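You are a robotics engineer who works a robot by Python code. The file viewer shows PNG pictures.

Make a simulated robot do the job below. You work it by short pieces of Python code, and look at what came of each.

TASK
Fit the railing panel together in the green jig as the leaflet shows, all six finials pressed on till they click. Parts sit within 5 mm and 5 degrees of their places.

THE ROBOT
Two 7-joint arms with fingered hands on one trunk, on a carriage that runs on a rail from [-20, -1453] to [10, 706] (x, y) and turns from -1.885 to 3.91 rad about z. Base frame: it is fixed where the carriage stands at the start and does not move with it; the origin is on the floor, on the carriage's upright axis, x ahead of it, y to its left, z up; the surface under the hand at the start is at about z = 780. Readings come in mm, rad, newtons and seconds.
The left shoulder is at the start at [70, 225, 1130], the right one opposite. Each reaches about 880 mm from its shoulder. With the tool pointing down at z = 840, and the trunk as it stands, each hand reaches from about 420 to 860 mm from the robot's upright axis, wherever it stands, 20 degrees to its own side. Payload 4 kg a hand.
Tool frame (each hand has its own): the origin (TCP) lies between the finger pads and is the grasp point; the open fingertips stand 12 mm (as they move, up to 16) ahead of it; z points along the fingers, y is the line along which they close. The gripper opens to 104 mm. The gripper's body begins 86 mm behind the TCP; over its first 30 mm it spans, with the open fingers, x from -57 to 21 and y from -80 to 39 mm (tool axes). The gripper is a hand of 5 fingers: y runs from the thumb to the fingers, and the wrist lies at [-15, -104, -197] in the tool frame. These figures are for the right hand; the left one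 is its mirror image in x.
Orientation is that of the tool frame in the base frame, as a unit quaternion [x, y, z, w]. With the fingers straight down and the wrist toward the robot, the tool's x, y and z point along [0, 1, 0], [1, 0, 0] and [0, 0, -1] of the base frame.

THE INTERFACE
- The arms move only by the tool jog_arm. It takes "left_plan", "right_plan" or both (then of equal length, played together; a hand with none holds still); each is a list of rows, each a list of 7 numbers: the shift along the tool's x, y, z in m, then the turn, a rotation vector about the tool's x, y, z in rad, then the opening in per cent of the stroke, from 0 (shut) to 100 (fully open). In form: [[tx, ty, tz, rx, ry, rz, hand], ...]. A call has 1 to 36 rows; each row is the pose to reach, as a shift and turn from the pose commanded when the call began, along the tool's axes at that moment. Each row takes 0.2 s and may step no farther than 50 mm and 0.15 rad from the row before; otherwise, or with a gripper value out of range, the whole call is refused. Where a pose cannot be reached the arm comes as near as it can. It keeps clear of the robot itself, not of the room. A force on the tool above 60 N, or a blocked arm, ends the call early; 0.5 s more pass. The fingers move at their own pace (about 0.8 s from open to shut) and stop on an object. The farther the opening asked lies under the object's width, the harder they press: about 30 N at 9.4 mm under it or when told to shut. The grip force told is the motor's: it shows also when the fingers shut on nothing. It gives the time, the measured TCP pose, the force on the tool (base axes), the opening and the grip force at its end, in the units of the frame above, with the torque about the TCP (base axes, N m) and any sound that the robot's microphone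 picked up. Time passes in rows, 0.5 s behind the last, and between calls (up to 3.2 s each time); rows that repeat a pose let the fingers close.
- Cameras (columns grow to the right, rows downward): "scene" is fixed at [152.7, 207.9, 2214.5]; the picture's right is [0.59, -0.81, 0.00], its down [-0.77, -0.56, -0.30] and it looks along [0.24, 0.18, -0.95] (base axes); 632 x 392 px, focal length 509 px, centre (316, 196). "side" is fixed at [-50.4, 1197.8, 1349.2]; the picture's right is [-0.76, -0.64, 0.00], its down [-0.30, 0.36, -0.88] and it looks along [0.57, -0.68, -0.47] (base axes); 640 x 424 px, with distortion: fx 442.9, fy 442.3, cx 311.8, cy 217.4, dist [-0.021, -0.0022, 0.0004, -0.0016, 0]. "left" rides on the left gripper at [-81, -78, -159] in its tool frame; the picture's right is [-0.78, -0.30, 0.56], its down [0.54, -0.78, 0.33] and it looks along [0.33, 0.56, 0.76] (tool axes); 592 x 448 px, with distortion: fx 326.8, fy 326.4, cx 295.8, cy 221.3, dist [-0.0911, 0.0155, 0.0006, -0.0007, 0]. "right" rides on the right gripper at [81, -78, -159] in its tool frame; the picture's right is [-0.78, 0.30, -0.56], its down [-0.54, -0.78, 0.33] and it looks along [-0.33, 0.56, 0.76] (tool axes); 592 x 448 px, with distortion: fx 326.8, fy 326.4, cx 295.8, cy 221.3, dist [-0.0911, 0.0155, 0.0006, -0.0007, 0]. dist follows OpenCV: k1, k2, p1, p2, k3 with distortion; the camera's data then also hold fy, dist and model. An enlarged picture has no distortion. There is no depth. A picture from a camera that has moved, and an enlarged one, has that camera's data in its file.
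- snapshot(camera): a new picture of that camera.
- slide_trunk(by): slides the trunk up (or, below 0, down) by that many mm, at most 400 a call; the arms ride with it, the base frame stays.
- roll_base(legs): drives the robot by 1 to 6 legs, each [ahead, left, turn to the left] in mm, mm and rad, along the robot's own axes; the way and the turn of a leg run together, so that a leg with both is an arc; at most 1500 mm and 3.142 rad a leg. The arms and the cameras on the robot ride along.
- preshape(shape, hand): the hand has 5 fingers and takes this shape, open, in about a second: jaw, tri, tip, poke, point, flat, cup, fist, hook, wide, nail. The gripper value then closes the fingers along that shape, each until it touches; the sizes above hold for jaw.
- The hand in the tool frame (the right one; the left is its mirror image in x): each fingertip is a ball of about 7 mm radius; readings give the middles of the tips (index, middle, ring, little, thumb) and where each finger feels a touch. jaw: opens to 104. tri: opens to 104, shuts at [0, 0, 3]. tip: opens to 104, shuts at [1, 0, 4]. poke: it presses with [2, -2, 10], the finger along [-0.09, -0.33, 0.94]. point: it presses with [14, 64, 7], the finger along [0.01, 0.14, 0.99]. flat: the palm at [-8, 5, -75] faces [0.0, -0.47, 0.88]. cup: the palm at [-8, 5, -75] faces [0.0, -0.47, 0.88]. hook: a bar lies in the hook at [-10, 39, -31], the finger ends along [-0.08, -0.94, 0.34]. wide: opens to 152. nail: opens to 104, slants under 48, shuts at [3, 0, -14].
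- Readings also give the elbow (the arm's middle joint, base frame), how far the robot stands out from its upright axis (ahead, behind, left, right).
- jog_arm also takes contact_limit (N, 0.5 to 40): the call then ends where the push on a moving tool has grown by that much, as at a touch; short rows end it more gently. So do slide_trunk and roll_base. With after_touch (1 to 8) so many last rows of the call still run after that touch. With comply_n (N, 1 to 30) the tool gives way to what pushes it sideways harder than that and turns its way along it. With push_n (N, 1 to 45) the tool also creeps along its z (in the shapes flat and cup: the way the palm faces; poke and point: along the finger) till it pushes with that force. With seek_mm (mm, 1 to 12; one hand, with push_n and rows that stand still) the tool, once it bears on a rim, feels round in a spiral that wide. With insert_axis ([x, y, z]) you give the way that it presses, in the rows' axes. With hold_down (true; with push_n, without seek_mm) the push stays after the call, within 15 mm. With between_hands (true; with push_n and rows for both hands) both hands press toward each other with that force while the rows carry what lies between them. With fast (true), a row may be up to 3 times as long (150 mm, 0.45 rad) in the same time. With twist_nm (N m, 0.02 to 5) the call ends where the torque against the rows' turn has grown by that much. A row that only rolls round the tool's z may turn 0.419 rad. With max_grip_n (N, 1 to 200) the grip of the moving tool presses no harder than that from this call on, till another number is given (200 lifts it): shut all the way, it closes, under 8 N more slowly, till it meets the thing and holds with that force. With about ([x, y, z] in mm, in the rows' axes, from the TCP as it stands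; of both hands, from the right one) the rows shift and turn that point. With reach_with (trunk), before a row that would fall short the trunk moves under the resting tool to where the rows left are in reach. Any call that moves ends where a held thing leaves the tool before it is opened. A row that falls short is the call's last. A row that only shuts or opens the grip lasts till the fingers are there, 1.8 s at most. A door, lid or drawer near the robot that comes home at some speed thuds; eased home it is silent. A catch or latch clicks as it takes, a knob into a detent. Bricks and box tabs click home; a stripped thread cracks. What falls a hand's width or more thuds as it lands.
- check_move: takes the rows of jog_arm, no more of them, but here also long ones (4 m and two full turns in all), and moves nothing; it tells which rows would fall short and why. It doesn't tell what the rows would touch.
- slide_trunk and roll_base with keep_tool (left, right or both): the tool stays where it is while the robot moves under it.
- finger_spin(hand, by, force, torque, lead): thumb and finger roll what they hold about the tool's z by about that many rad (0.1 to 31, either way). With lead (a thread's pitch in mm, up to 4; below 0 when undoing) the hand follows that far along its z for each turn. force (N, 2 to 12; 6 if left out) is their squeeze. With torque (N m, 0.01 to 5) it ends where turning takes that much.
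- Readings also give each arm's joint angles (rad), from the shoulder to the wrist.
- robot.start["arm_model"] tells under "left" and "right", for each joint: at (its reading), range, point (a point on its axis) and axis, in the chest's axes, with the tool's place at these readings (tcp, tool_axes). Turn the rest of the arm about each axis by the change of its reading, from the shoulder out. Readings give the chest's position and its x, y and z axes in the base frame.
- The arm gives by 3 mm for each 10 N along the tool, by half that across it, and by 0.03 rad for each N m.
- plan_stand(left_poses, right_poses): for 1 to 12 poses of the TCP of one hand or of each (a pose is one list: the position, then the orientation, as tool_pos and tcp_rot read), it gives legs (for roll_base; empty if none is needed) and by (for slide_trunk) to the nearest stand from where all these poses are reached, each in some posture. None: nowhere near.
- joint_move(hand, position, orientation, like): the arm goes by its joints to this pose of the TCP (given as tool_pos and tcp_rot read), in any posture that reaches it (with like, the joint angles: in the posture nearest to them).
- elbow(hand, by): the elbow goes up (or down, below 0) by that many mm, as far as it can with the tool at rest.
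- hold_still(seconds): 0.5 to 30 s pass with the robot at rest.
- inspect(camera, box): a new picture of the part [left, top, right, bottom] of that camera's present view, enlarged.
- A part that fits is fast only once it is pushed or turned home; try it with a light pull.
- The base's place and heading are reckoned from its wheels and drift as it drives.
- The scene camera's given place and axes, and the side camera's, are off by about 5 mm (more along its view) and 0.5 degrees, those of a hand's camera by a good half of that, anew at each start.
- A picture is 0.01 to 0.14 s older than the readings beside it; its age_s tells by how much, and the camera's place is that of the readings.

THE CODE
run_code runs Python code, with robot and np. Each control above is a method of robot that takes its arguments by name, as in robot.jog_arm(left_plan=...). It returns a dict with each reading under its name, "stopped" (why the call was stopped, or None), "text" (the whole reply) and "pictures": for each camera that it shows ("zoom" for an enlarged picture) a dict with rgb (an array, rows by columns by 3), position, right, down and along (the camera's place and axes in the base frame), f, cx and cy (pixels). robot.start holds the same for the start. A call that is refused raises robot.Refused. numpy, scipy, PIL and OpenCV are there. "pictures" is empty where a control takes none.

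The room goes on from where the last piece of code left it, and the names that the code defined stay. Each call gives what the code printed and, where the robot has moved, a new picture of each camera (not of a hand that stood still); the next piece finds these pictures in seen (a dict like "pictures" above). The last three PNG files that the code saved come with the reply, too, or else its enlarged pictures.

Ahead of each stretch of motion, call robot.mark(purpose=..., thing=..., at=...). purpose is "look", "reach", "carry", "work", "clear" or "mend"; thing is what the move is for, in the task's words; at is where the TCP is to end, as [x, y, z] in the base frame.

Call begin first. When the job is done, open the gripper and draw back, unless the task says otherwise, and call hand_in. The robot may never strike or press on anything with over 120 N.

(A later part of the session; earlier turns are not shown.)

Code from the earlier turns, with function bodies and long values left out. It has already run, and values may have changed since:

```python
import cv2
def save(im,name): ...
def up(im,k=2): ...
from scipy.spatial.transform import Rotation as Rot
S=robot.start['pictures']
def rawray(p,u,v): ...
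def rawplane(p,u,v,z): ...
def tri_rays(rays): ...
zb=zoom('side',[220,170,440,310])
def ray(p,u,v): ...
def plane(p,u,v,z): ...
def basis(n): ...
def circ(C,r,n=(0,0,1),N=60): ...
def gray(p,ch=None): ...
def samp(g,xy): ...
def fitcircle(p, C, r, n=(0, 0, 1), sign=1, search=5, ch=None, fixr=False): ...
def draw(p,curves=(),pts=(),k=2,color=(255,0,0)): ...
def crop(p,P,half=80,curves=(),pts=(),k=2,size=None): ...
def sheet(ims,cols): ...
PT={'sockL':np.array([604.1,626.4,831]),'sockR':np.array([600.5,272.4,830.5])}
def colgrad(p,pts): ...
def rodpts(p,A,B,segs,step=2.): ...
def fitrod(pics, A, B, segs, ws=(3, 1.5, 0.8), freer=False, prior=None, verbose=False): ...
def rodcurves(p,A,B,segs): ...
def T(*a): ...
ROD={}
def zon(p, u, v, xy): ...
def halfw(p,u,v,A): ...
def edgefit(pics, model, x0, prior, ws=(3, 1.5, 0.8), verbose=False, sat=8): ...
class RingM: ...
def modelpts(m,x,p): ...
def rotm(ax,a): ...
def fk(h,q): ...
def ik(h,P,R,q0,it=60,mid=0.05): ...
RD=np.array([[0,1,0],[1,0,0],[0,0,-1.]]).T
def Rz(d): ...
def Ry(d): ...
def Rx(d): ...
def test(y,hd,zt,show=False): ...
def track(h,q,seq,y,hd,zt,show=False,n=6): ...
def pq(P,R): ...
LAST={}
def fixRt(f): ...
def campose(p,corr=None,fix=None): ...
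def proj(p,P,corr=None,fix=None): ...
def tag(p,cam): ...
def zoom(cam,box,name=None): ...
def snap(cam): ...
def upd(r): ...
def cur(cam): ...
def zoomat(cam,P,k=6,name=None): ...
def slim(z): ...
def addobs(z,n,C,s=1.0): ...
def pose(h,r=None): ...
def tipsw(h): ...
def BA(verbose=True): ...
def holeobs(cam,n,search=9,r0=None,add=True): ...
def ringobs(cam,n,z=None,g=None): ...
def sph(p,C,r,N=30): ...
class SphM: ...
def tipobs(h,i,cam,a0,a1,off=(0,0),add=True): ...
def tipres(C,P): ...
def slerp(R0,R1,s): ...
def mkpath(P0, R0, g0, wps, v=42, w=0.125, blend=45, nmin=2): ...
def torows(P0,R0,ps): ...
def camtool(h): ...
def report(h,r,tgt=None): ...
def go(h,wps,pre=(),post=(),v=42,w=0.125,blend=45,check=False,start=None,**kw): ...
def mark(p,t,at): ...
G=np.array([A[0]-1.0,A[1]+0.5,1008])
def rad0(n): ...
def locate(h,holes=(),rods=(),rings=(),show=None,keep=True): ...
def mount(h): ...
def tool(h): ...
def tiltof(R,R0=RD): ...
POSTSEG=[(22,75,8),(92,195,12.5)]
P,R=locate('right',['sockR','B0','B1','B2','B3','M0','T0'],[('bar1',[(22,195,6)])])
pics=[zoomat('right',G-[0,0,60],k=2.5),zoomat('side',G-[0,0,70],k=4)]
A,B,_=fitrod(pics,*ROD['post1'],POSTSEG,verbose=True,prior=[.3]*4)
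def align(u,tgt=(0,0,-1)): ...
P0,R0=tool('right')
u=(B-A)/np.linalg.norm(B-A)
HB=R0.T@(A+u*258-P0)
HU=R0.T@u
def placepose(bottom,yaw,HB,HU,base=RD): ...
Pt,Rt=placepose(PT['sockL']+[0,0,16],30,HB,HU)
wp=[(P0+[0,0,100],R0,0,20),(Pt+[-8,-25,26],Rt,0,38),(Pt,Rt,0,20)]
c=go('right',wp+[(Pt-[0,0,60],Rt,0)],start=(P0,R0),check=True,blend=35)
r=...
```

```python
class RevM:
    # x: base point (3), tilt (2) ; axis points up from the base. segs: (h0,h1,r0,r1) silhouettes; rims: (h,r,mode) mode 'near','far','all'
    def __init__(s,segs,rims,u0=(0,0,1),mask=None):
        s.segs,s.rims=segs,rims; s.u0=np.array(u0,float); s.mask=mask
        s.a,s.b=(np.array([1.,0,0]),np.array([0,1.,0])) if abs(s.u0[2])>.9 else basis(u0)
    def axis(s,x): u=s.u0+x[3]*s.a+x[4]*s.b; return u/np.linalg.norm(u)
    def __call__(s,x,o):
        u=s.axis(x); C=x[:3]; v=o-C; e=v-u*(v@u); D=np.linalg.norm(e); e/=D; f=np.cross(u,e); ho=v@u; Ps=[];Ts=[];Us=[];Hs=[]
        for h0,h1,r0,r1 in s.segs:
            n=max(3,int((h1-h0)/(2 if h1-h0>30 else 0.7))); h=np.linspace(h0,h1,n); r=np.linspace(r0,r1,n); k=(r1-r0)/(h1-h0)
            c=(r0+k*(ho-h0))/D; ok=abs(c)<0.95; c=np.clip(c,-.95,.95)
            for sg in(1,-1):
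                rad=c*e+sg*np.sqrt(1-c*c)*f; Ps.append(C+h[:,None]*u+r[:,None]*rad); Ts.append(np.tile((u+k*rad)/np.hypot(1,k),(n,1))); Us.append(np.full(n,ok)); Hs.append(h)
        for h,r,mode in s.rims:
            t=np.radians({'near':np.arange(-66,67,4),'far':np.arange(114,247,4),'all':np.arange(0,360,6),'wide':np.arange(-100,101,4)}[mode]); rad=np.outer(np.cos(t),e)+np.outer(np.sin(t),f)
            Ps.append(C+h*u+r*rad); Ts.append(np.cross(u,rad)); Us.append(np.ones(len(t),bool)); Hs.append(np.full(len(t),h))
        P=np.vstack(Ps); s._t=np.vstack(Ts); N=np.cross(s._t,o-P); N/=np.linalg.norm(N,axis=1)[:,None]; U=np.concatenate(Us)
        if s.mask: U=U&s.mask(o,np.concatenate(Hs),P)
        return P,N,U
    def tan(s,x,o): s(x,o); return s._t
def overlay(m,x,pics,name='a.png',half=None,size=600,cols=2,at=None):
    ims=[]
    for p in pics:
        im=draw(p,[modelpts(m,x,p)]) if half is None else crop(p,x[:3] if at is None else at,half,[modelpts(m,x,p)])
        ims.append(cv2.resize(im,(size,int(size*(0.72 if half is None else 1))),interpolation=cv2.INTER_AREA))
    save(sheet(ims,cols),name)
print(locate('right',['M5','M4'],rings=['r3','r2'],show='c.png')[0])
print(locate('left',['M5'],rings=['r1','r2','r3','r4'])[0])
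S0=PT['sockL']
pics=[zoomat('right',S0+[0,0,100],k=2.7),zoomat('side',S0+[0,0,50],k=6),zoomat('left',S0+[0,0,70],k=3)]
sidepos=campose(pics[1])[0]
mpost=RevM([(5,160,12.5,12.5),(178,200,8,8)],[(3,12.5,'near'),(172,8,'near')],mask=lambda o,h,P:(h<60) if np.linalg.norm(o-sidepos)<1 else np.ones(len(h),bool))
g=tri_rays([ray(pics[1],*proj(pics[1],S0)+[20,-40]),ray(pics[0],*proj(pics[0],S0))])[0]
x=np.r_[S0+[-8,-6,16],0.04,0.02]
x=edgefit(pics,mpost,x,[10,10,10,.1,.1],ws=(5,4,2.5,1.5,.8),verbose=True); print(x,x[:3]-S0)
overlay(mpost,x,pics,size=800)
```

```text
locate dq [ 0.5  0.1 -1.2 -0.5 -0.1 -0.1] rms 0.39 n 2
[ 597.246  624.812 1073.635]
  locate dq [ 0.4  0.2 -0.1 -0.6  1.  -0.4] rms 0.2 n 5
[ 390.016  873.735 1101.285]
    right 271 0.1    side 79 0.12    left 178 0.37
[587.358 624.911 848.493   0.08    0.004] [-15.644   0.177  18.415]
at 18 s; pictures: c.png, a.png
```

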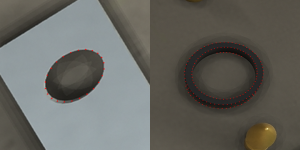

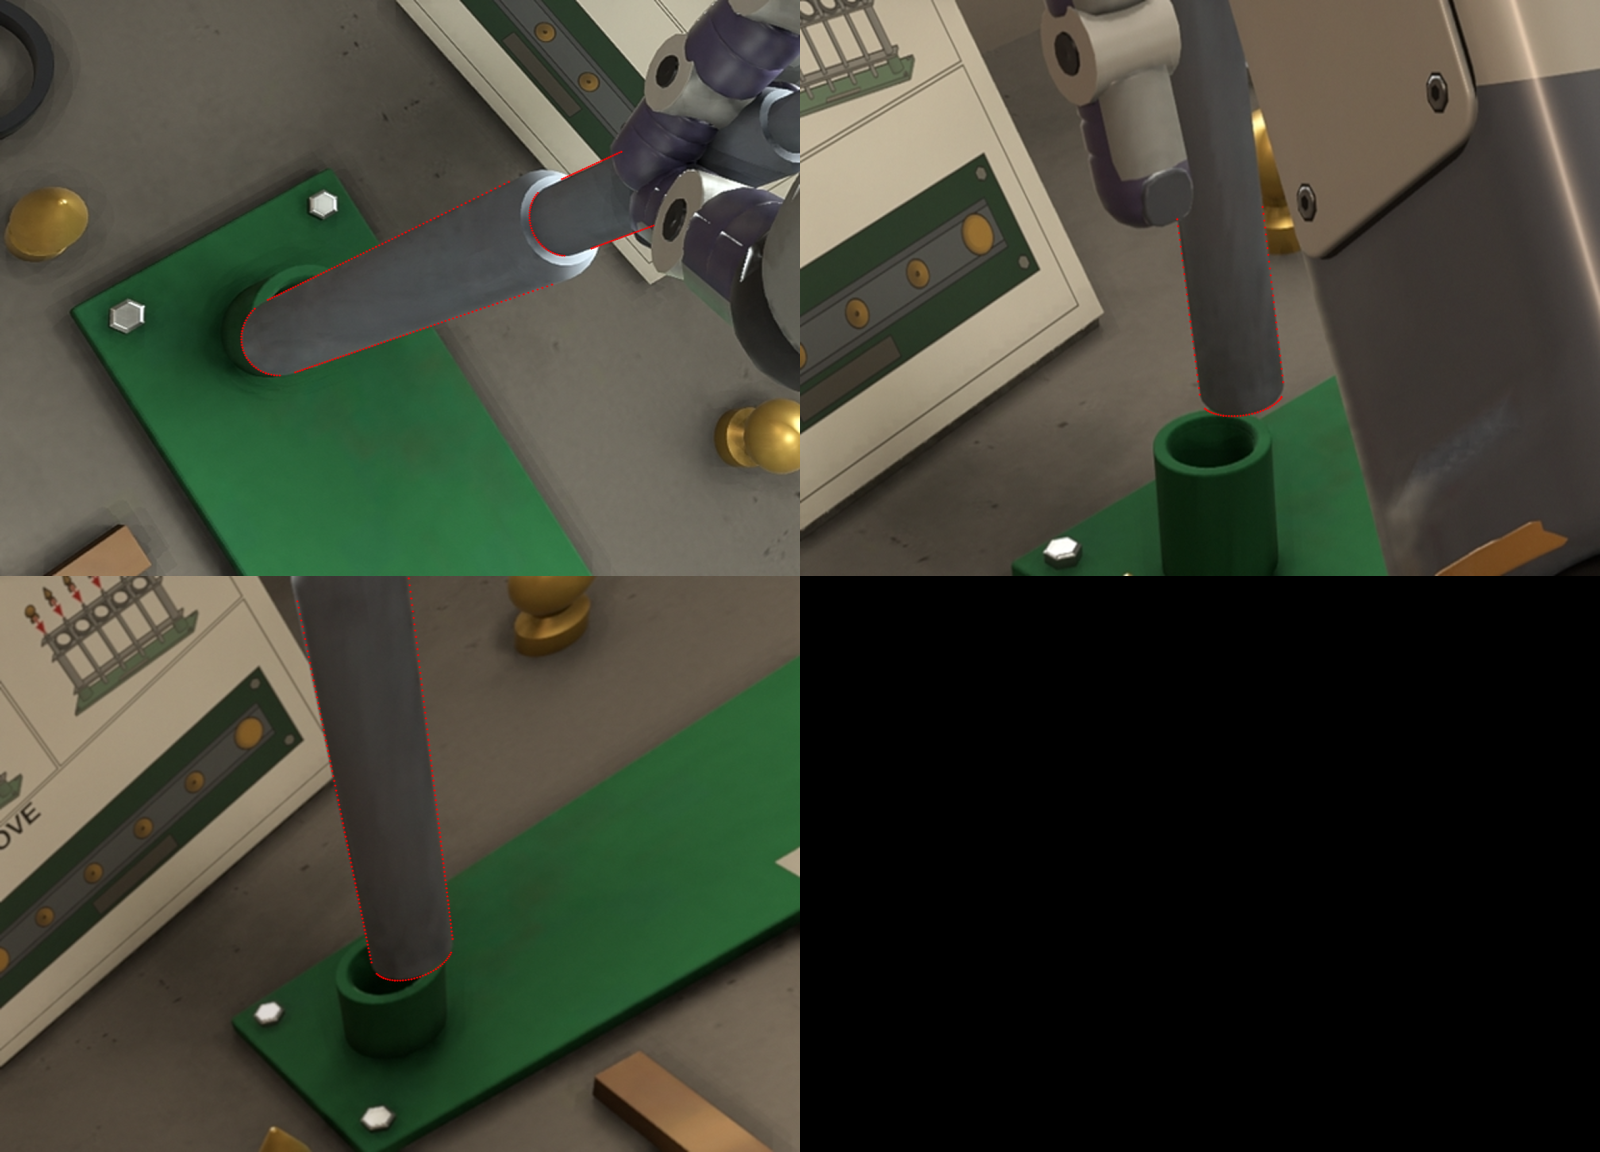

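```python
def moveheld(h,C,u,Ct,ut=(0,0,1),start=None):
    # tool pose that takes the held point C with axis u to Ct, ut
    P0,R0=start or tool(h); D=align(np.array(u,float),ut); return np.array(Ct,float)+D@(P0-C),D@R0
st=tool('right'); Pt,Rt=moveheld('right',x[:3],mpost.axis(x),S0+[0,0,6],start=st)
r=go('right',[(Pt,Rt,0,8)],w=0.04,start=st); print(LAST['right_fingertips'])
print(locate('right',['M5','M4'],rings=['r3','r2','r5'])[0])
locate('left',['M5'],rings=['r1','r2','r3','r4'])
pics=[zoomat('right',S0+[0,0,100],k=2.7),zoomat('side',S0+[0,0,50],k=6),zoomat('left',S0+[0,0,70],k=3)]
x=edgefit(pics,mpost,np.r_[S0+[0,0,6],0,0],[10,10,10,.1,.1],ws=(5,4,2.5,1.5,.8),verbose=True); print(x,x[:3]-S0)
overlay(mpost,x,pics,size=700)
```

```text
right t=19.8 P=[ 594.8  624.8 1059.8] tilt=[-1.23 -5.66 30.29] F=[ 0.1  0.1 -3. ] Tq=[-0.02  0.03 -0.01] w=6.6 grip=30.3 err=[-0.1  1.1 -1.5] [-1. -1. 10.]
   q [ 1.857 -0.208 -1.583  1.091 -1.861  1.155 -2.274] elbow [ 391.1  257.7 1221. ] chest z 1126.2 stopped: None
   > right_touch: [[4.7, 4.8, 2.1], [-7.7, 13.2, 3.8], -, -, [-1.7, -0.2, 1.1]]
   > right joints allow a turn about the tool's z of: [0.349, -0.524]
[[6.6, 0.6, 1.0], [-11.3, 16.1, 5.1], [-24.9, -3.7, -65.7], [-36.6, -4.6, -70.7], [0.4, -5.3, 0.8]]
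  locate dq [ 0.8 -0.3 -0.9 -0.2  0.7  0.9] rms 0.43 n 2
[ 594.785  624.739 1060.792]
  locate dq [ 0.4  0.2 -0.2 -0.6  1.1 -0.4] rms 0.2 n 5
    right 269 0.09    side 87 0.1    left 207 0.21
[602.493 623.967 835.928   0.002   0.008] [-0.509 -0.766  5.85 ]
at 20 s; pictures: scene, right, side, a.png
```

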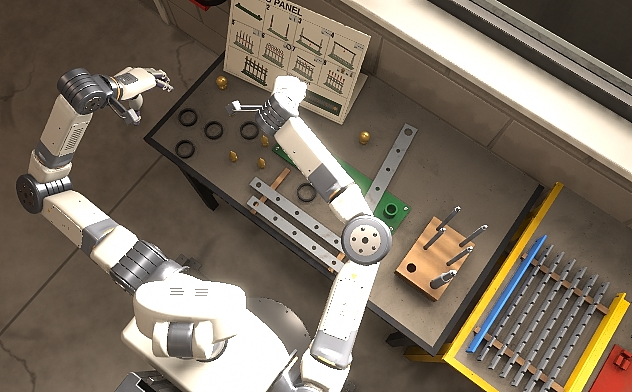

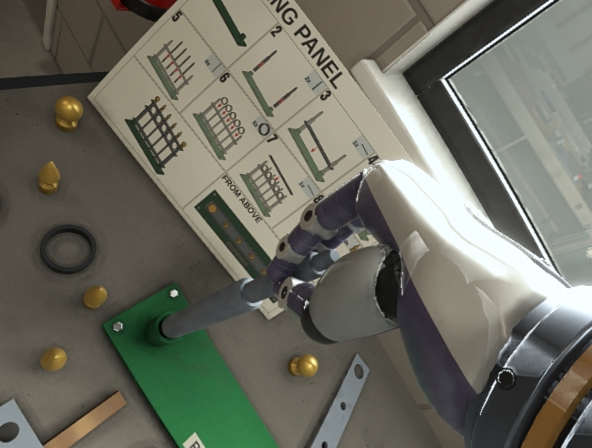

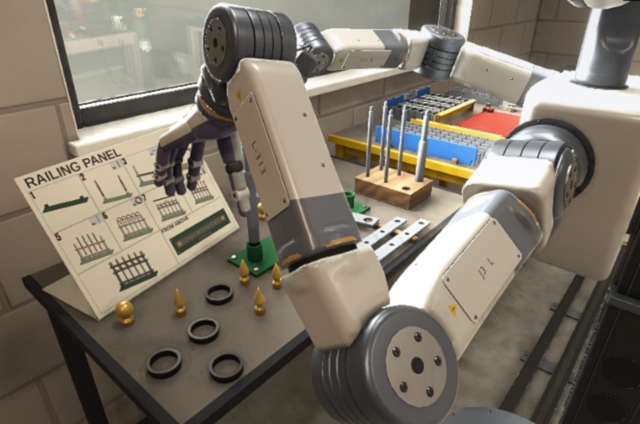

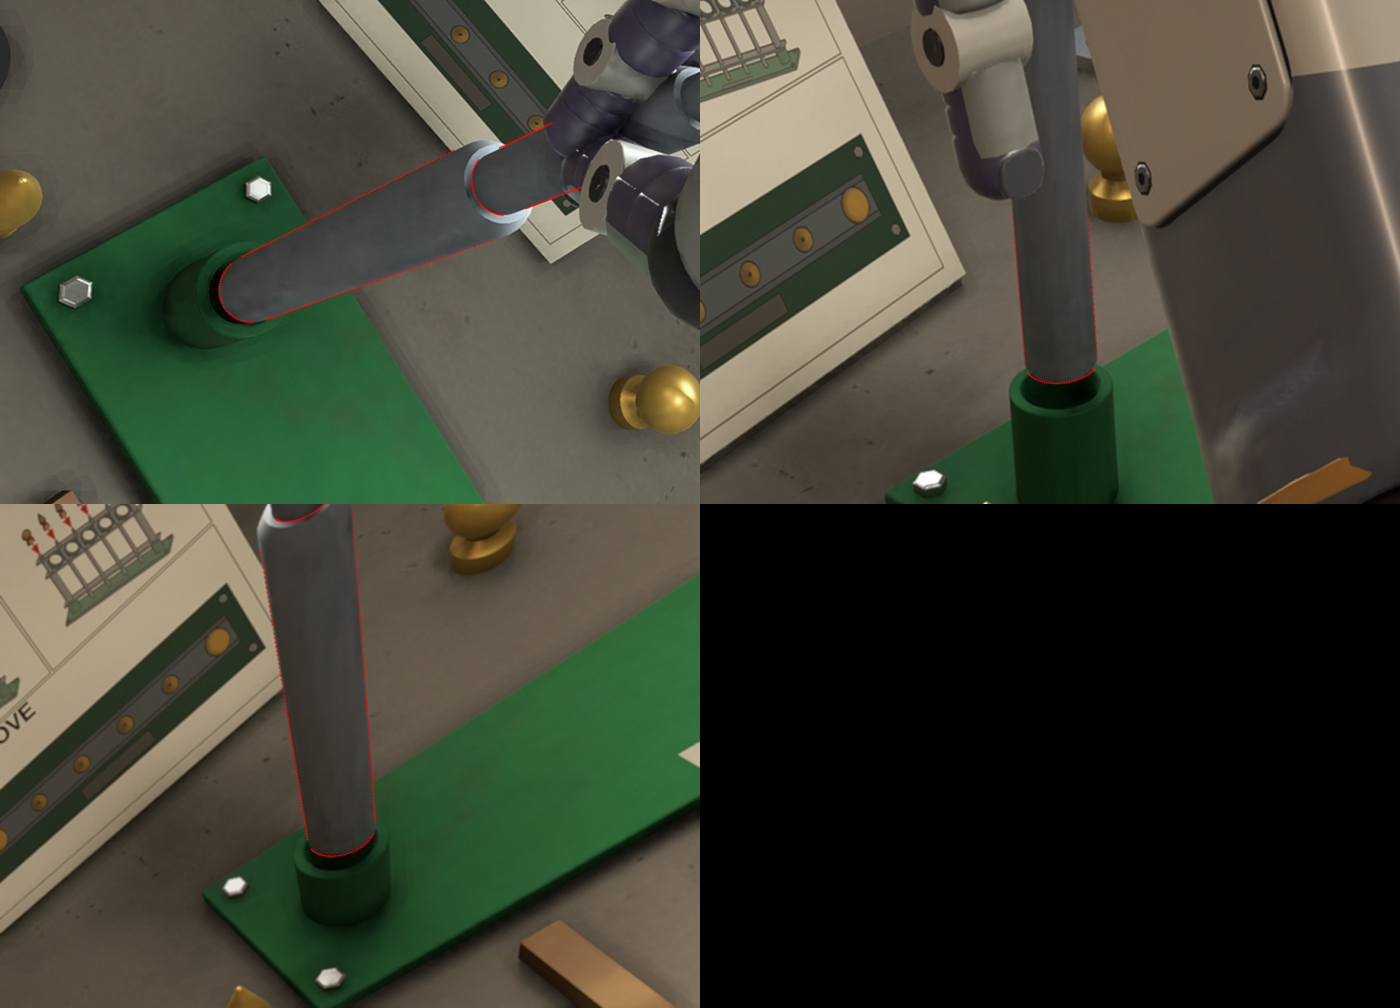

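```python
st=tool('right'); Pt,Rt=moveheld('right',x[:3],mpost.axis(x),S0+[0,0,2.5],start=st)
r=go('right',[(Pt,Rt,0,3),(Pt-[0,0,49],Rt,0,5)],blend=1.5,start=st,contact_limit=7); print(LAST['right_fingertips'])
locate('right',['M5','M4'],rings=['r3','r2','r5']); locate('left',['M5'],rings=['r1','r2','r3','r4'])
mpostin=RevM([(48,160,12.5,12.5),(178,200,8,8)],[(172,8,'near')],mask=lambda o,h,P:(h<100) if np.linalg.norm(o-sidepos)<1 else np.ones(len(h),bool))
pics=[zoomat('right',S0+[0,0,70],k=2.7),zoomat('side',S0+[0,0,50],k=6),zoomat('left',S0+[0,0,70],k=3)]
zb_=x[2]+tool('right')[0][2]-st[0][2]
x=edgefit(pics,mpostin,np.r_[S0[:2],zb_,0,0],[10,10,10,.1,.1],ws=(3,2.5,1.5,.8),verbose=True); print(zb_,x,x[:3]-S0)
overlay(mpostin,x,pics,size=600,cols=3)
```

```text
right t=23.3 P=[ 597.   624.8 1011.8] tilt=[-1.06 -5.82 30.19] F=[ 1.  -0.3 -0.6] Tq=[-0.02  0.01 -0.03] w=6.5 grip=29.6 err=[2.1 1.  3.4] [-4. -0. -0.]
   q [ 1.792 -0.195 -1.646  1.143 -1.93   1.096 -2.201] elbow [ 395.3  250.6 1199.9] chest z 1128.5 stopped: stopped in row 13 (right hand): the force on the tool changed by as much as was asked; the commanded pose now lies on the row's line, as far along as the tool got
   > right_touch: [[3.6, 5.0, -0.3], [-8.5, 12.9, 4.8], -, -, [-2.1, 0.8, 2.1]]
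   > right joints allow a turn about the tool's z of: [0.524, -0.524]
   > stopped in row 13 (right hand): the force on the tool changed by as much as was asked; the commanded pose now lies on the row's line, as far along as the tool got
[[6.6, 0.6, 1.0], [-11.3, 16.1, 5.1], [-24.9, -3.7, -65.7], [-36.6, -4.6, -70.7], [-1.5, -4.8, 1.0]]
  locate dq [-0.1 -0.5 -1.2  0.8 -1.3  0.4] rms 0.31 n 2
  locate dq [-0.5  0.1  0.6  0.1 -1.3  0.6] rms 0.22 n 5
    right 196 0.06    side 52 0.1    left 200 0.16
787.6839025305471 [602.643 624.648 787.608   0.007   0.001] [ -0.359  -0.085 -42.469]
at 23 s; pictures: scene, right, side, a.png
```

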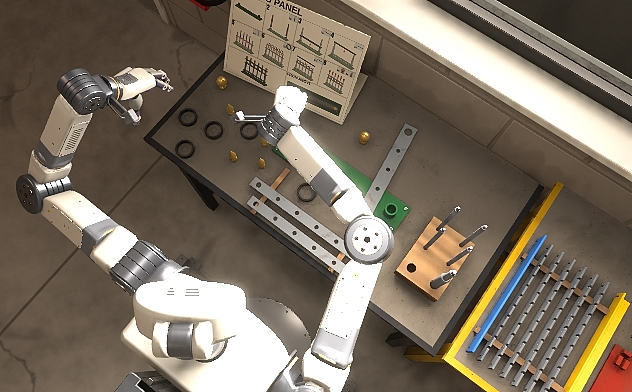

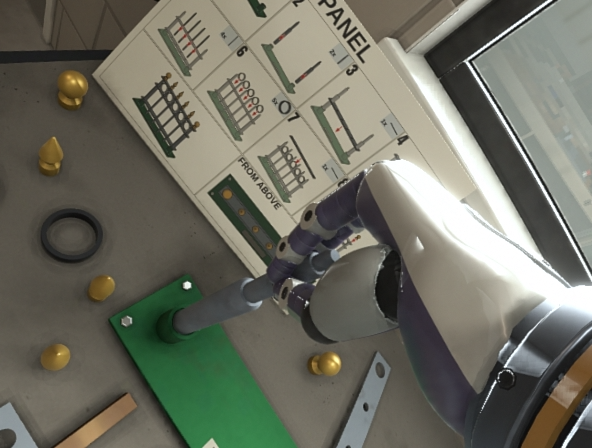

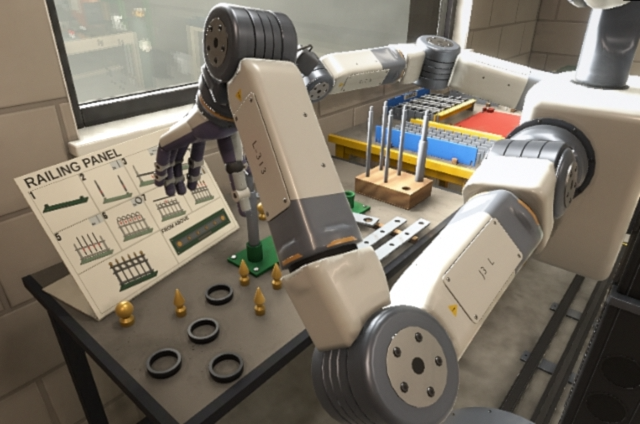

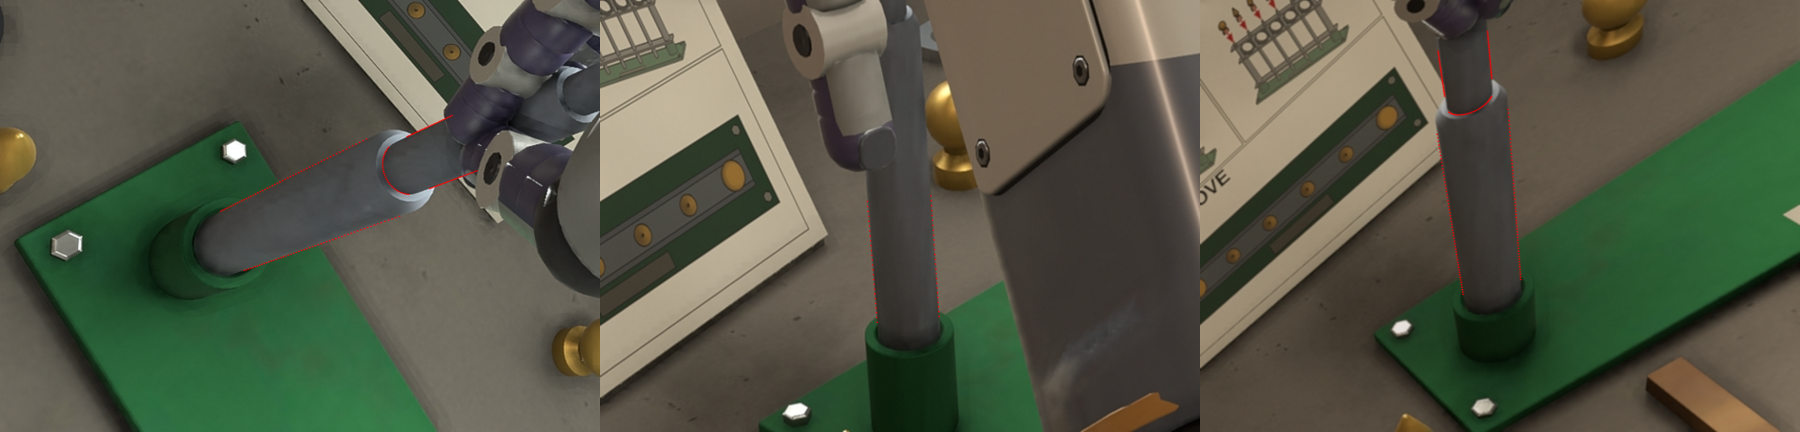

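```python
st=tool('right'); P0,R0=st
A=ROD['post2'][0]; G=np.array([A[0]-1.2,A[1]-0.8,1008])
mark('clear','first post',P0+[0,0,80])
r=go('right',[(P0+[2,0,62],R0,36,30)],pre=[36],start=st)
mark('reach','second post',G)
P0,R0=pose('right')
r=go('right',[(P0+[-25,-60,25],slerp(R0,RD,0.15),36),(G+[0,10,88],RD,32),(G,RD,32,22)],start=(P0,R0))
P,R=locate('right',['sockR','B0','B1','B2','B3','M0','T0'],[('post2',POSTSEG),('bar2',[(22,195,6)])],show='a.png')
print(P,tiltof(R),'post in tool',R.T@(ROD['post2'][0]-P))
```

```text
right t=25.5 P=[ 597.3  624.6 1074.3] tilt=[-1.15 -5.74 30.19] F=[1.1 0.3 0.3] Tq=[ 0.   -0.01  0.03] w=36.5 grip=0.1 err=[-0.2  0.  -0.2] [-1.  2.  0.]
   q [ 1.878 -0.209 -1.571  1.07  -1.84   1.162 -2.297] elbow [ 388.6  256.5 1227.8] chest z 1128.5 stopped: None
   > right joints allow a turn about the tool's z of: [0.349, -0.524]
right t=29.9 P=[ 488.9   60.1 1005.7] tilt=[ 0.24  0.08 -0.14] F=[ 0.4 -1.5 -0.5] Tq=[ 0.01  0.02 -0.04] w=32.7 grip=0.1 err=[-0.5  1.3 -2.3] [ 4.  1. -2.]
   q [ 1.813  1.41  -1.587  2.185 -1.868  1.272 -2.316] elbow [ 148.3 -167.2 1147.4] chest z 1130.5 stopped: None
   > right joints allow a turn about the tool's z of: [5.585, -0.349]
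  locate dq [ 0.6  0.1 -0.2  0.5 -1.  -0.3] rms 0.27 n 7
[ 488.298   59.22  1006.113] [ 0.26  0.13 -0.11] post in tool [  0.547   2.282 -34.513]
at 30 s; pictures: scene, right, side, a.png
```

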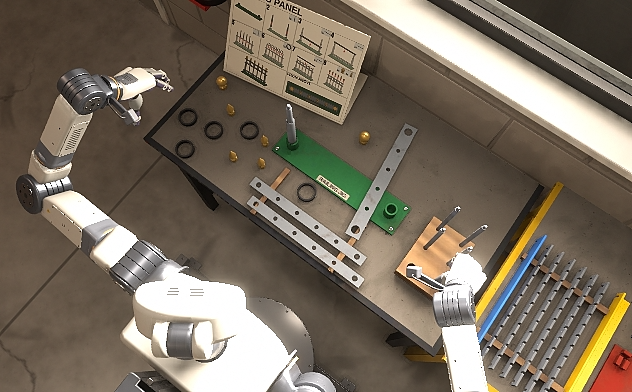

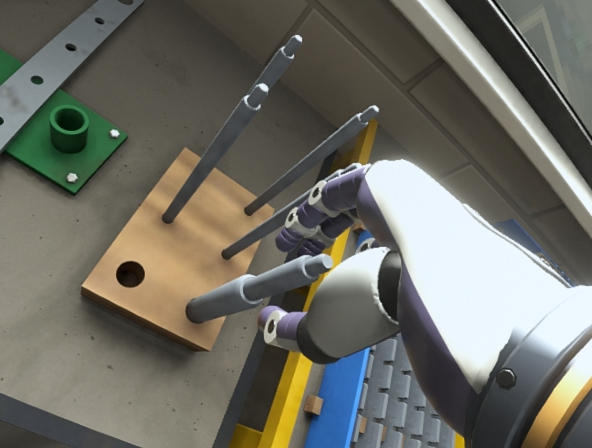

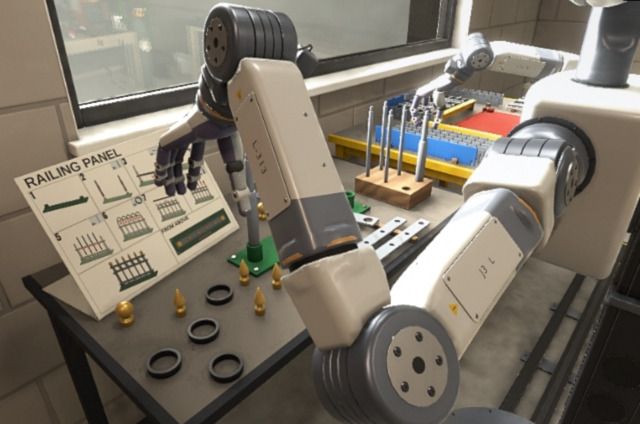

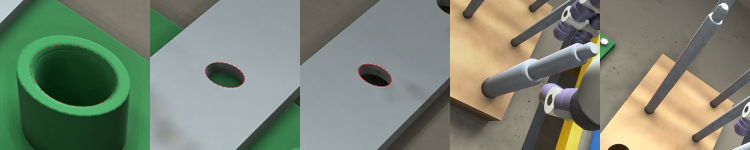

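```python
P0,R0=tool('right')
r=go('right',[(P0+[1.0,-0.6,0],R0,24)],post=[0,0],start=(P0,R0),max_grip_n=13); print(LAST['right_fingertips'])
P,R=locate('right',['sockR','B1','B2','B3'],[('bar2',[(22,195,6)])])
mpostblk=RevM([(55,160,12.5,12.5),(178,205,8,8)],[(172,8,'near')])
pics=[zoomat('right',G-[0,0,60],k=2.5),zoomat('side',G-[0,0,90],k=5)]
x=edgefit(pics,mpostblk,np.r_[ROD['post2'][1][:2],782.7,0,0],[.7,.7,.5,.1,.1],ws=(3,2.5,1.5,.8),verbose=True); print(x,P,tiltof(R))
overlay(mpostblk,x,pics,size=700)
```

```text
right t=32.3 P=[ 489.1   58.4 1003.1] tilt=[ 0.24  0.08 -0.14] F=[ 0.  -1.   0.1] Tq=[0.02 0.   0.01] w=9.0 grip=12.5 err=[-0.2 -0.2 -3. ] [-0. -1. -0.]
   q [ 1.812  1.41  -1.587  2.18  -1.869  1.269 -2.321] elbow [ 148.3 -167.2 1147.4] chest z 1130.5 stopped: None
   > right_mean force: [-0.07, -0.05, -0.04]
   > right_touch: [[6.2, 7.8, 3.7], [-4.8, 6.0, 5.1], -, -, [0.6, -5.2, 2.3]]
   > right joints allow a turn about the tool's z of: [5.585, -0.349]
[[9.5, 11.9, 4.3], [-10.1, 9.7, 2.8], [-24.4, -6.5, -62.2], [-34.8, -6.7, -68.3], [-0.5, -10.7, 1.7]]
  locate dq [ 0.7 -0.1 -0.5 -0.2  0.5  0.1] rms 0.45 n 5
    right 197 0.2    side 211 0.13
[490.743  60.241 783.365   0.002  -0.001] [ 490.114   57.877 1004.915] [ 0.3   0.03 -0.08]
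at 32 s; pictures: scene, right, side, a.png
```

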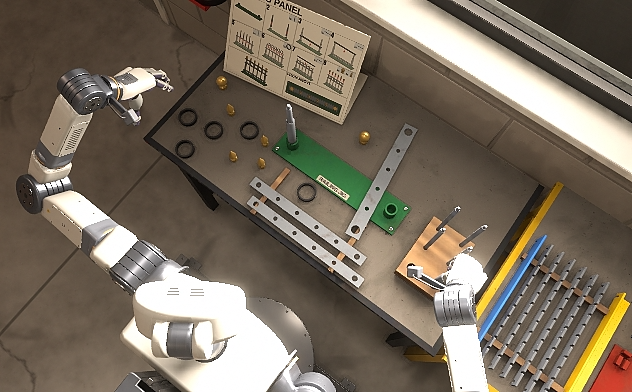

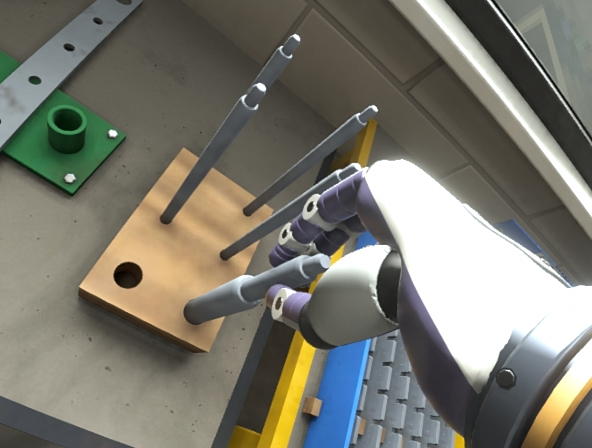

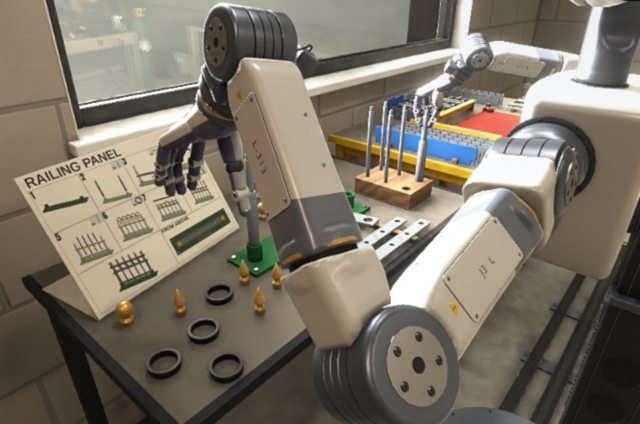

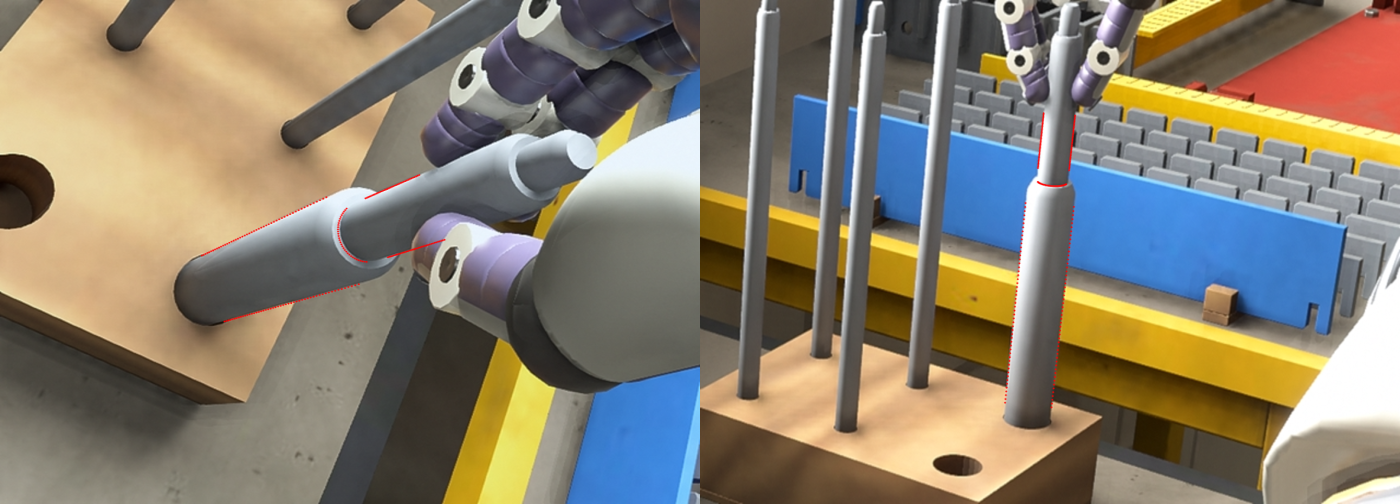

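```python
st=tool('right'); P0,R0=st; S0=PT['sockR']
HB=R0.T@(x[:3]-P0); HU=R0.T@(-mpost.axis(x))
Pt,Rt=placepose(S0+[0,0,10],0,HB,HU)
wp=[(P0+[0,0,95],R0,0,20),([510,205,P0[2]+90],Rt,0,35),(Pt+[0,0,28],Rt,0,30),(Pt,Rt,0,14)]
mark('carry','second post',Pt-[0,0,52])
r=go('right',wp,start=st,blend=35); print(LAST['right_fingertips'])
print(locate('right',['B0','B1','B2','B3','B4','M0','M1'],rings=['r5'],show='c.png')[0])
pics=[zoomat('right',S0+[0,0,100],k=2.7),zoomat('side',S0+[0,0,70],k=5),zoomat('scene',S0+[0,0,70],k=6)]
mpost=RevM([(5,160,12.5,12.5),(178,200,8,8)],[(3,12.5,'near'),(172,8,'near')])
x=edgefit(pics,mpost,np.r_[S0+[0,0,10],0,0],[10,10,10,.1,.1],ws=(5,4,2.5,1.5,.8),verbose=True); print(x,x[:3]-S0)
overlay(mpost,x,pics,size=700)
```

```text
right t=36.0 P=[ 598.6  269.2 1061.7] tilt=[ 0.24  0.08 -0.14] F=[ 0.3  0.8 -4.2] Tq=[ 0.    0.03 -0.01] w=8.9 grip=13.1 err=[0.8 0.2 0. ] [-0.  3. -2.]
   q [ 1.911  0.66  -1.62   1.784 -1.857  1.393 -1.983] elbow [ 339.7  -28.4 1219.9] chest z 1127.2 stopped: None
   > right_touch: [[6.5, 9.0, 4.3], [-4.8, 5.8, 4.6], -, -, [0.9, -5.9, 2.1]]
   > right joints allow a turn about the tool's z of: [2.269, -0.698]
[[8.6, 12.0, 4.4], [-10.1, 9.7, 2.8], [-25.0, -4.1, -65.3], [-36.9, -4.7, -69.5], [-0.5, -10.7, 1.7]]
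  locate dq [ 0.2 -0.  -0.7 -2.8 -1.1 -0.3] rms 1.1 n 6
[ 597.602  268.878 1062.387]
    right 269 0.07    side 184 0.21    scene 88 0.46
[593.867 270.152 838.711   0.028  -0.001] [-4.999 -0.969  8.605]
at 36 s; pictures: scene, right, side, c.png, a.png
```

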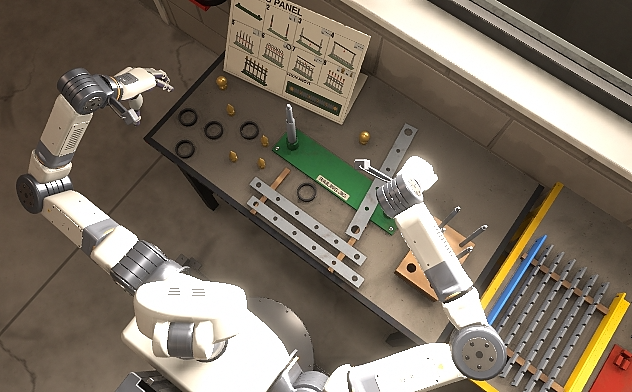

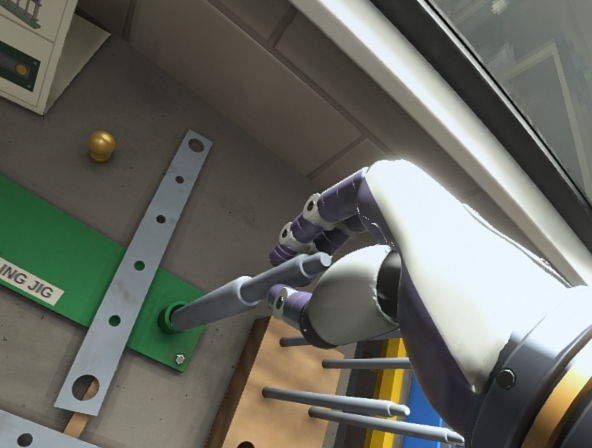

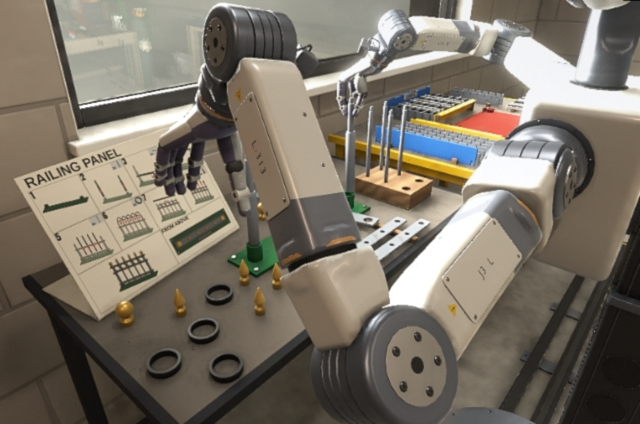

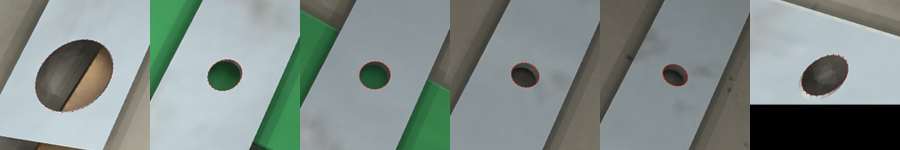

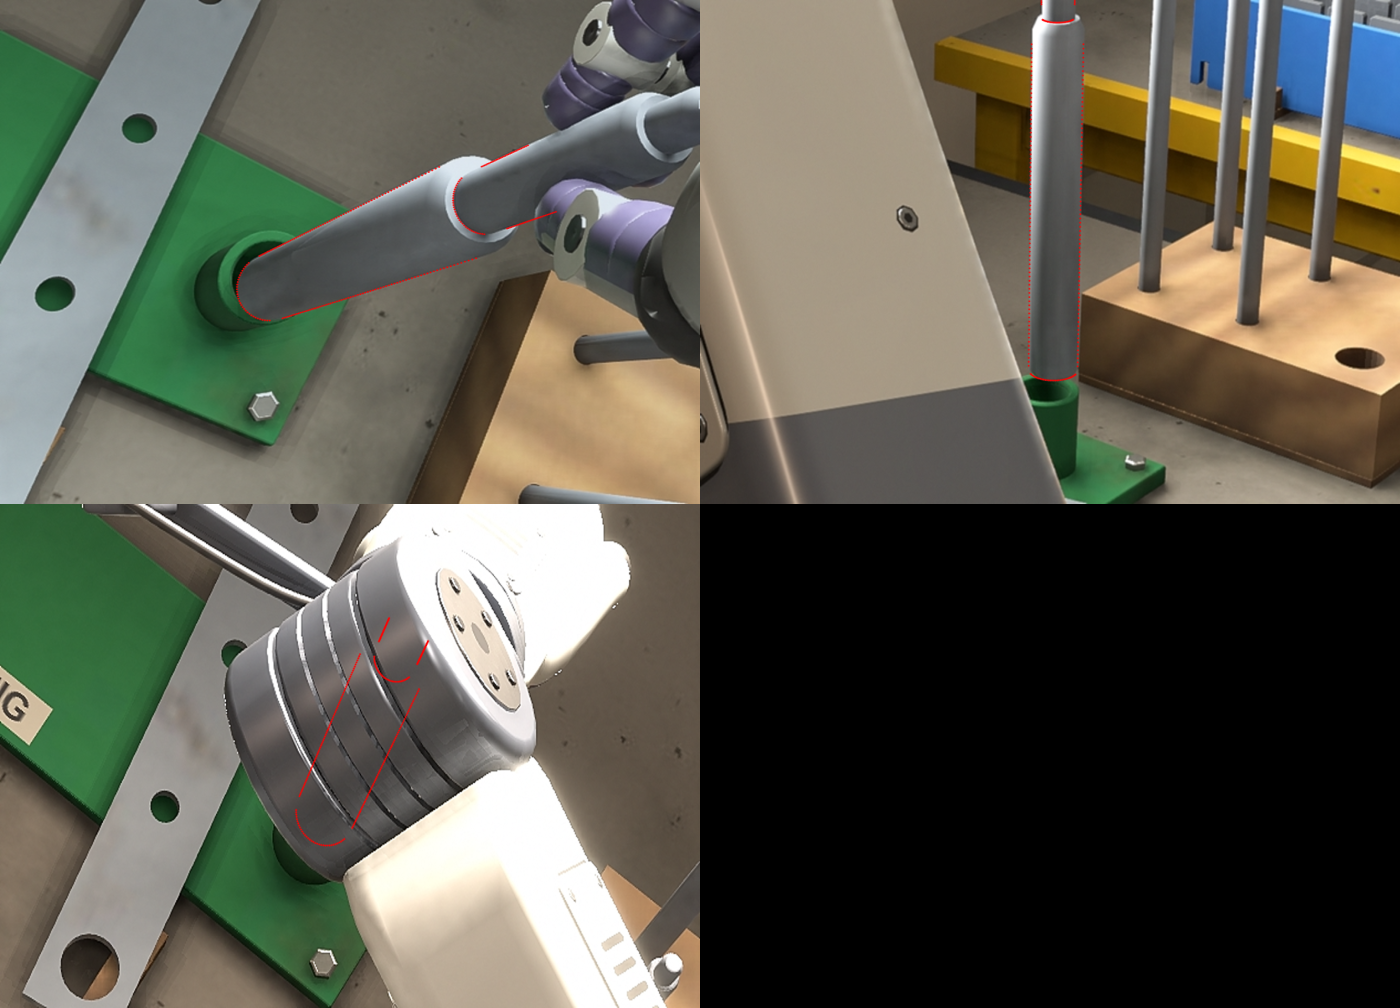

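```python
x=edgefit(pics[:2],mpost,x,[10,10,10,.1,.1],ws=(1.5,.8),verbose=True); print(x,x[:3]-S0)
st=tool('right'); Pt,Rt=moveheld('right',x[:3],mpost.axis(x),S0+[0,0,5],start=st)
r=go('right',[(Pt,Rt,0,3),(Pt-[0,0,51],Rt,0,5)],blend=1.5,w=0.02,start=st,contact_limit=7); print(LAST['right_fingertips'])
locate('right',['B0','B1','B2','B3','B4'])
mpostin=RevM([(48,160,12.5,12.5),(178,200,8,8)],[(172,8,'near')])
pics=[zoomat('right',S0+[0,0,70],k=2.7),zoomat('side',S0+[0,0,70],k=5)]
zb_=x[2]+tool('right')[0][2]-st[0][2]
x=edgefit(pics,mpostin,np.r_[S0[:2],zb_,0,0],[10,10,10,.1,.1],ws=(3,2.5,1.5,.8),verbose=True); print(zb_,x,x[:3]-S0)
overlay(mpostin,x,pics,size=600,cols=2)
```

```text
right 268 0.07    side 181 0.2
[593.862 270.152 838.726   0.028  -0.   ] [-5.004 -0.969  8.62 ]
right t=39.2 P=[ 597.6  270.3 1009.5] tilt=[ 0.24 -1.86  0.02] F=[ 0.2 -1.3  3.6] Tq=[ 0.   -0.03  0.01] w=8.4 grip=13.2 err=[1.3 0.3 1.7] [ 1. -9.  3.]
   q [ 1.829  0.681 -1.667  1.861 -1.993  1.33  -1.89 ] elbow [ 343.3  -32.2 1196. ] chest z 1127.7 stopped: None
   > right_touch: [[6.0, 7.6, 3.7], [-5.6, 6.6, 4.7], -, -, [0.4, -6.3, 2.5]]
   > right joints allow a turn about the tool's z of: [5.411, -0.698]
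[[8.3, 11.7, 3.6], [-10.1, 9.7, 2.8], [-25.0, -4.1, -65.3], [-36.9, -4.7, -69.5], [-0.5, -10.7, 1.7]]
  locate dq [-0.7  0.1 -0.3  0.6 -1.4 -0.2] rms 0.33 n 5
    right 200 0.05    side 204 0.12
786.8457383645039 [598.372 271.202 788.245  -0.      0.001] [ -0.494   0.081 -41.861]
at 39 s; pictures: scene, right, side, a.png
```

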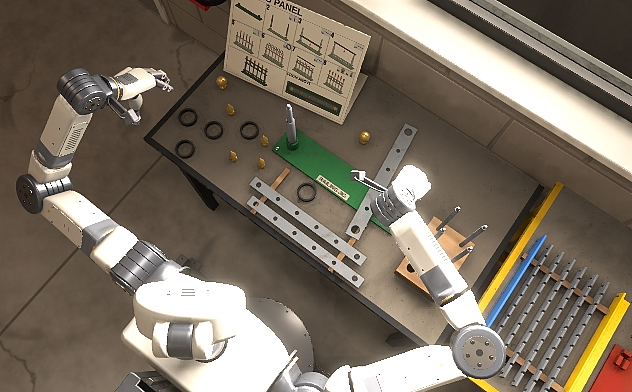

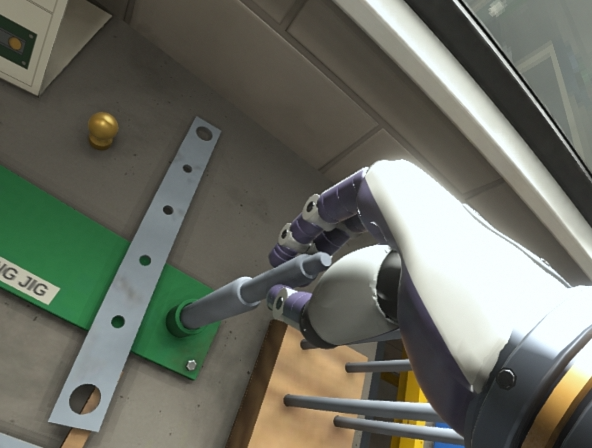

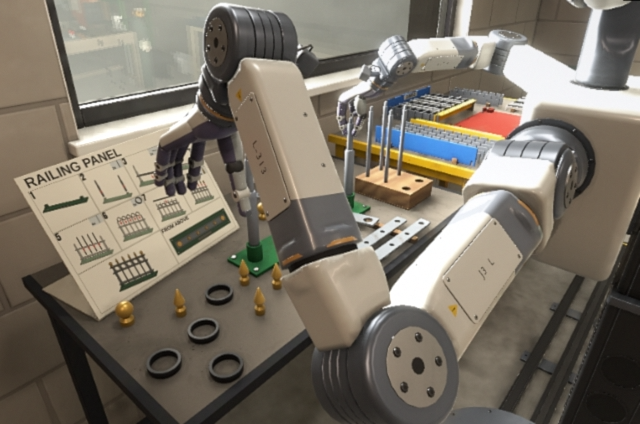

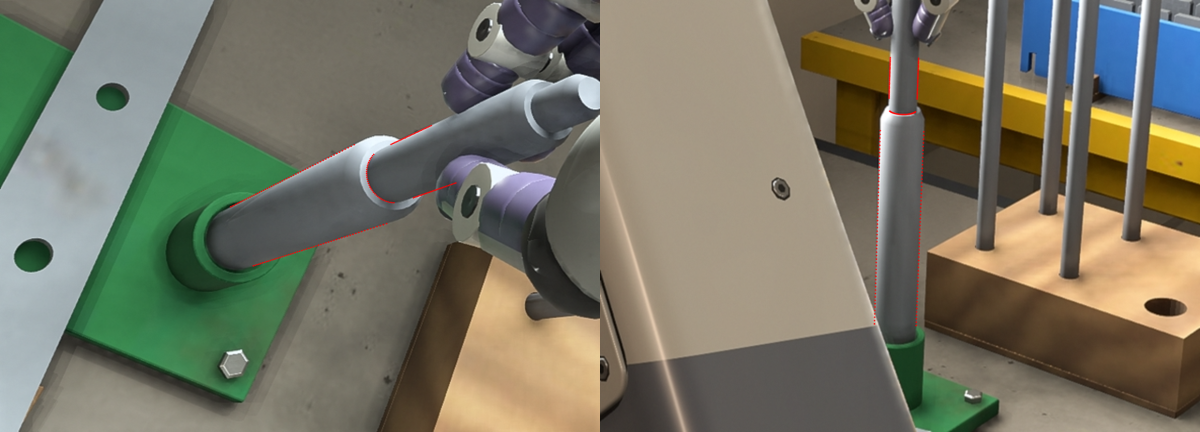

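```python
st=tool('right'); P0,R0=st
W=np.array([520,105,1125.]); RW=Rz(20)@RD
mark('clear','second post',W)
r=go('right',[(P0+[0,0,95],R0,32,30),(W,RW,30)],pre=[32],start=st)
class RailM:
    # x: centre of the top face, rotation vector (from R0), half width, thickness ; local x along the rail
    def __init__(s,R0,rend,holes=range(6),mask=None): s.R0,s.rend,s.holes,s.mask=R0,rend,list(holes),mask
    def R(s,x): return Rot.from_rotvec(x[3:6]).as_matrix()@s.R0
    def hole(s,x,i): return x[:3]+s.R(x)[:,0]*HX[i]
    def __call__(s,x,o):
        R=s.R(x); hw,th=x[6],x[7]; ol=R.T@(o-x[:3]); Ps=[];Ts=[];Us=[]
        for i in s.holes:
            t=np.radians(np.arange(0,360,12)); r=s.rend if i in(0,5) else 6.3
            Ps.append(np.c_[HX[i]+r*np.cos(t),r*np.sin(t),0*t]); Ts.append(np.c_[-np.sin(t),np.cos(t),0*t]); Us.append(np.ones(len(t),bool))
        a=np.arange(-195,196,5.); b=np.linspace(-.85,.85,10)*hw
        for sg in(1,-1):
            for zz in(0,-th):
                Ps.append(np.c_[a,sg*hw+0*a,zz+0*a]); Ts.append(np.tile([1.,0,0],(len(a),1))); Us.append(np.full(len(a),zz==0 or sg*ol[1]>hw+0.35*abs(ol[2])))
            Ps.append(np.c_[sg*200+0*b,b,0*b]); Ts.append(np.tile([0,1.,0],(len(b),1))); Us.append(np.ones(len(b),bool))
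        L=np.vstack(Ps); P=x[:3]+L@R.T; s._t=np.vstack(Ts)@R.T; N=np.cross(s._t,o-P); N/=np.linalg.norm(N,axis=1)[:,None]; U=np.concatenate(Us)
        if s.mask: U=U&s.mask(o,L,P)
        return P,N,U
    def tan(s,x,o): s(x,o); return s._t
HX=np.array([-177,-105,-35,35,105,177.])
def frame(a,b):
    ex=(b-a)/np.linalg.norm(b-a); ey=np.cross([0,0,1],ex); ey/=np.linalg.norm(ey); return np.c_[ex,ey,np.cross(ex,ey)]
print(locate('right',['B0','B1','B3','B4','B5','M0','M1'],[('bar1',[(22,195,6)])])[0])
mB=RailM(frame(PT['B0'],PT['B5']),12.62); CB=(PT['B0']+PT['B5'])/2
zb2=dict(zb); zb2.pop('_g',None)
pics=[zoomat('scene',CB,k=2.6),zb2,zoomat('right',CB,k=1.6)]
xB=edgefit(pics,mB,np.r_[CB,0,0,0,21,6],[2,2,2,.05,.01,.01,1,1],ws=(1.5,1,.8),verbose=True); print(xB,np.degrees(xB[3:6]))
overlay(mB,xB,pics,size=700)
sc,sd=dict(S['scene'],cam='scene'),dict(S['side'],cam='side')
print('leaflet top right',tri_rays([ray(sc,370,36),ray(sd,184,122)]),'wall foot',plane(sc,420,98,780),plane(sc,540,183,780))
def onx(p,u,v,X): o,d=ray(p,u,v); return o+d*(X-o[0])/d[0]
print('sill front edge',tri_rays([ray(sc,420,55),ray(sd,200,117)]),onx(sd,300,100,880),onx(sc,500,102,880))
```

```text
right t=43.5 P=[ 519.7  104.6 1120.2] tilt=[ 0.16  0.16 20.07] F=[-0.6 -1.2  0.6] Tq=[ 0.02 -0.01  0.02] w=33.4 grip=0.1 err=[-0.3 -0.4 -4.8] [2. 3. 1.]
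   q [ 1.99   1.187 -1.471  1.902 -1.504  1.381 -2.728] elbow [ 210.7 -142.2 1186.3] chest z 1126.0 stopped: None
   > right joints allow a turn about the tool's z of: [2.793, -0.175]
  drop B3 7.2 0.24
  locate dq [-1.5 -0.5 -0.7 -0.5  3.1 -1.6] rms 1.02 n 7
[ 518.886  104.773 1121.813]
    scene 349 0.15    side 385 0.11    right 307 0.15
[671.792 343.891 795.536   0.003   0.001  -0.001  21.111   5.911] [ 0.174  0.058 -0.032]
leaflet top right (array([ 893.71 ,  572.537, 1047.584]), [np.float64(0.6687814056256848), np.float64(0.6687814056254795)]) wall foot [970.378 402.287 780.   ] [943.271 -38.37  780.   ]
sill front edge (array([ 963.522,  453.901, 1014.175]), [np.float64(18.540837230757568), np.float64(18.540837230757987)]) [ 880.     152.084 1028.779] [ 880.     196.05  1120.162]
at 44 s; pictures: scene, right, side, a.png
```

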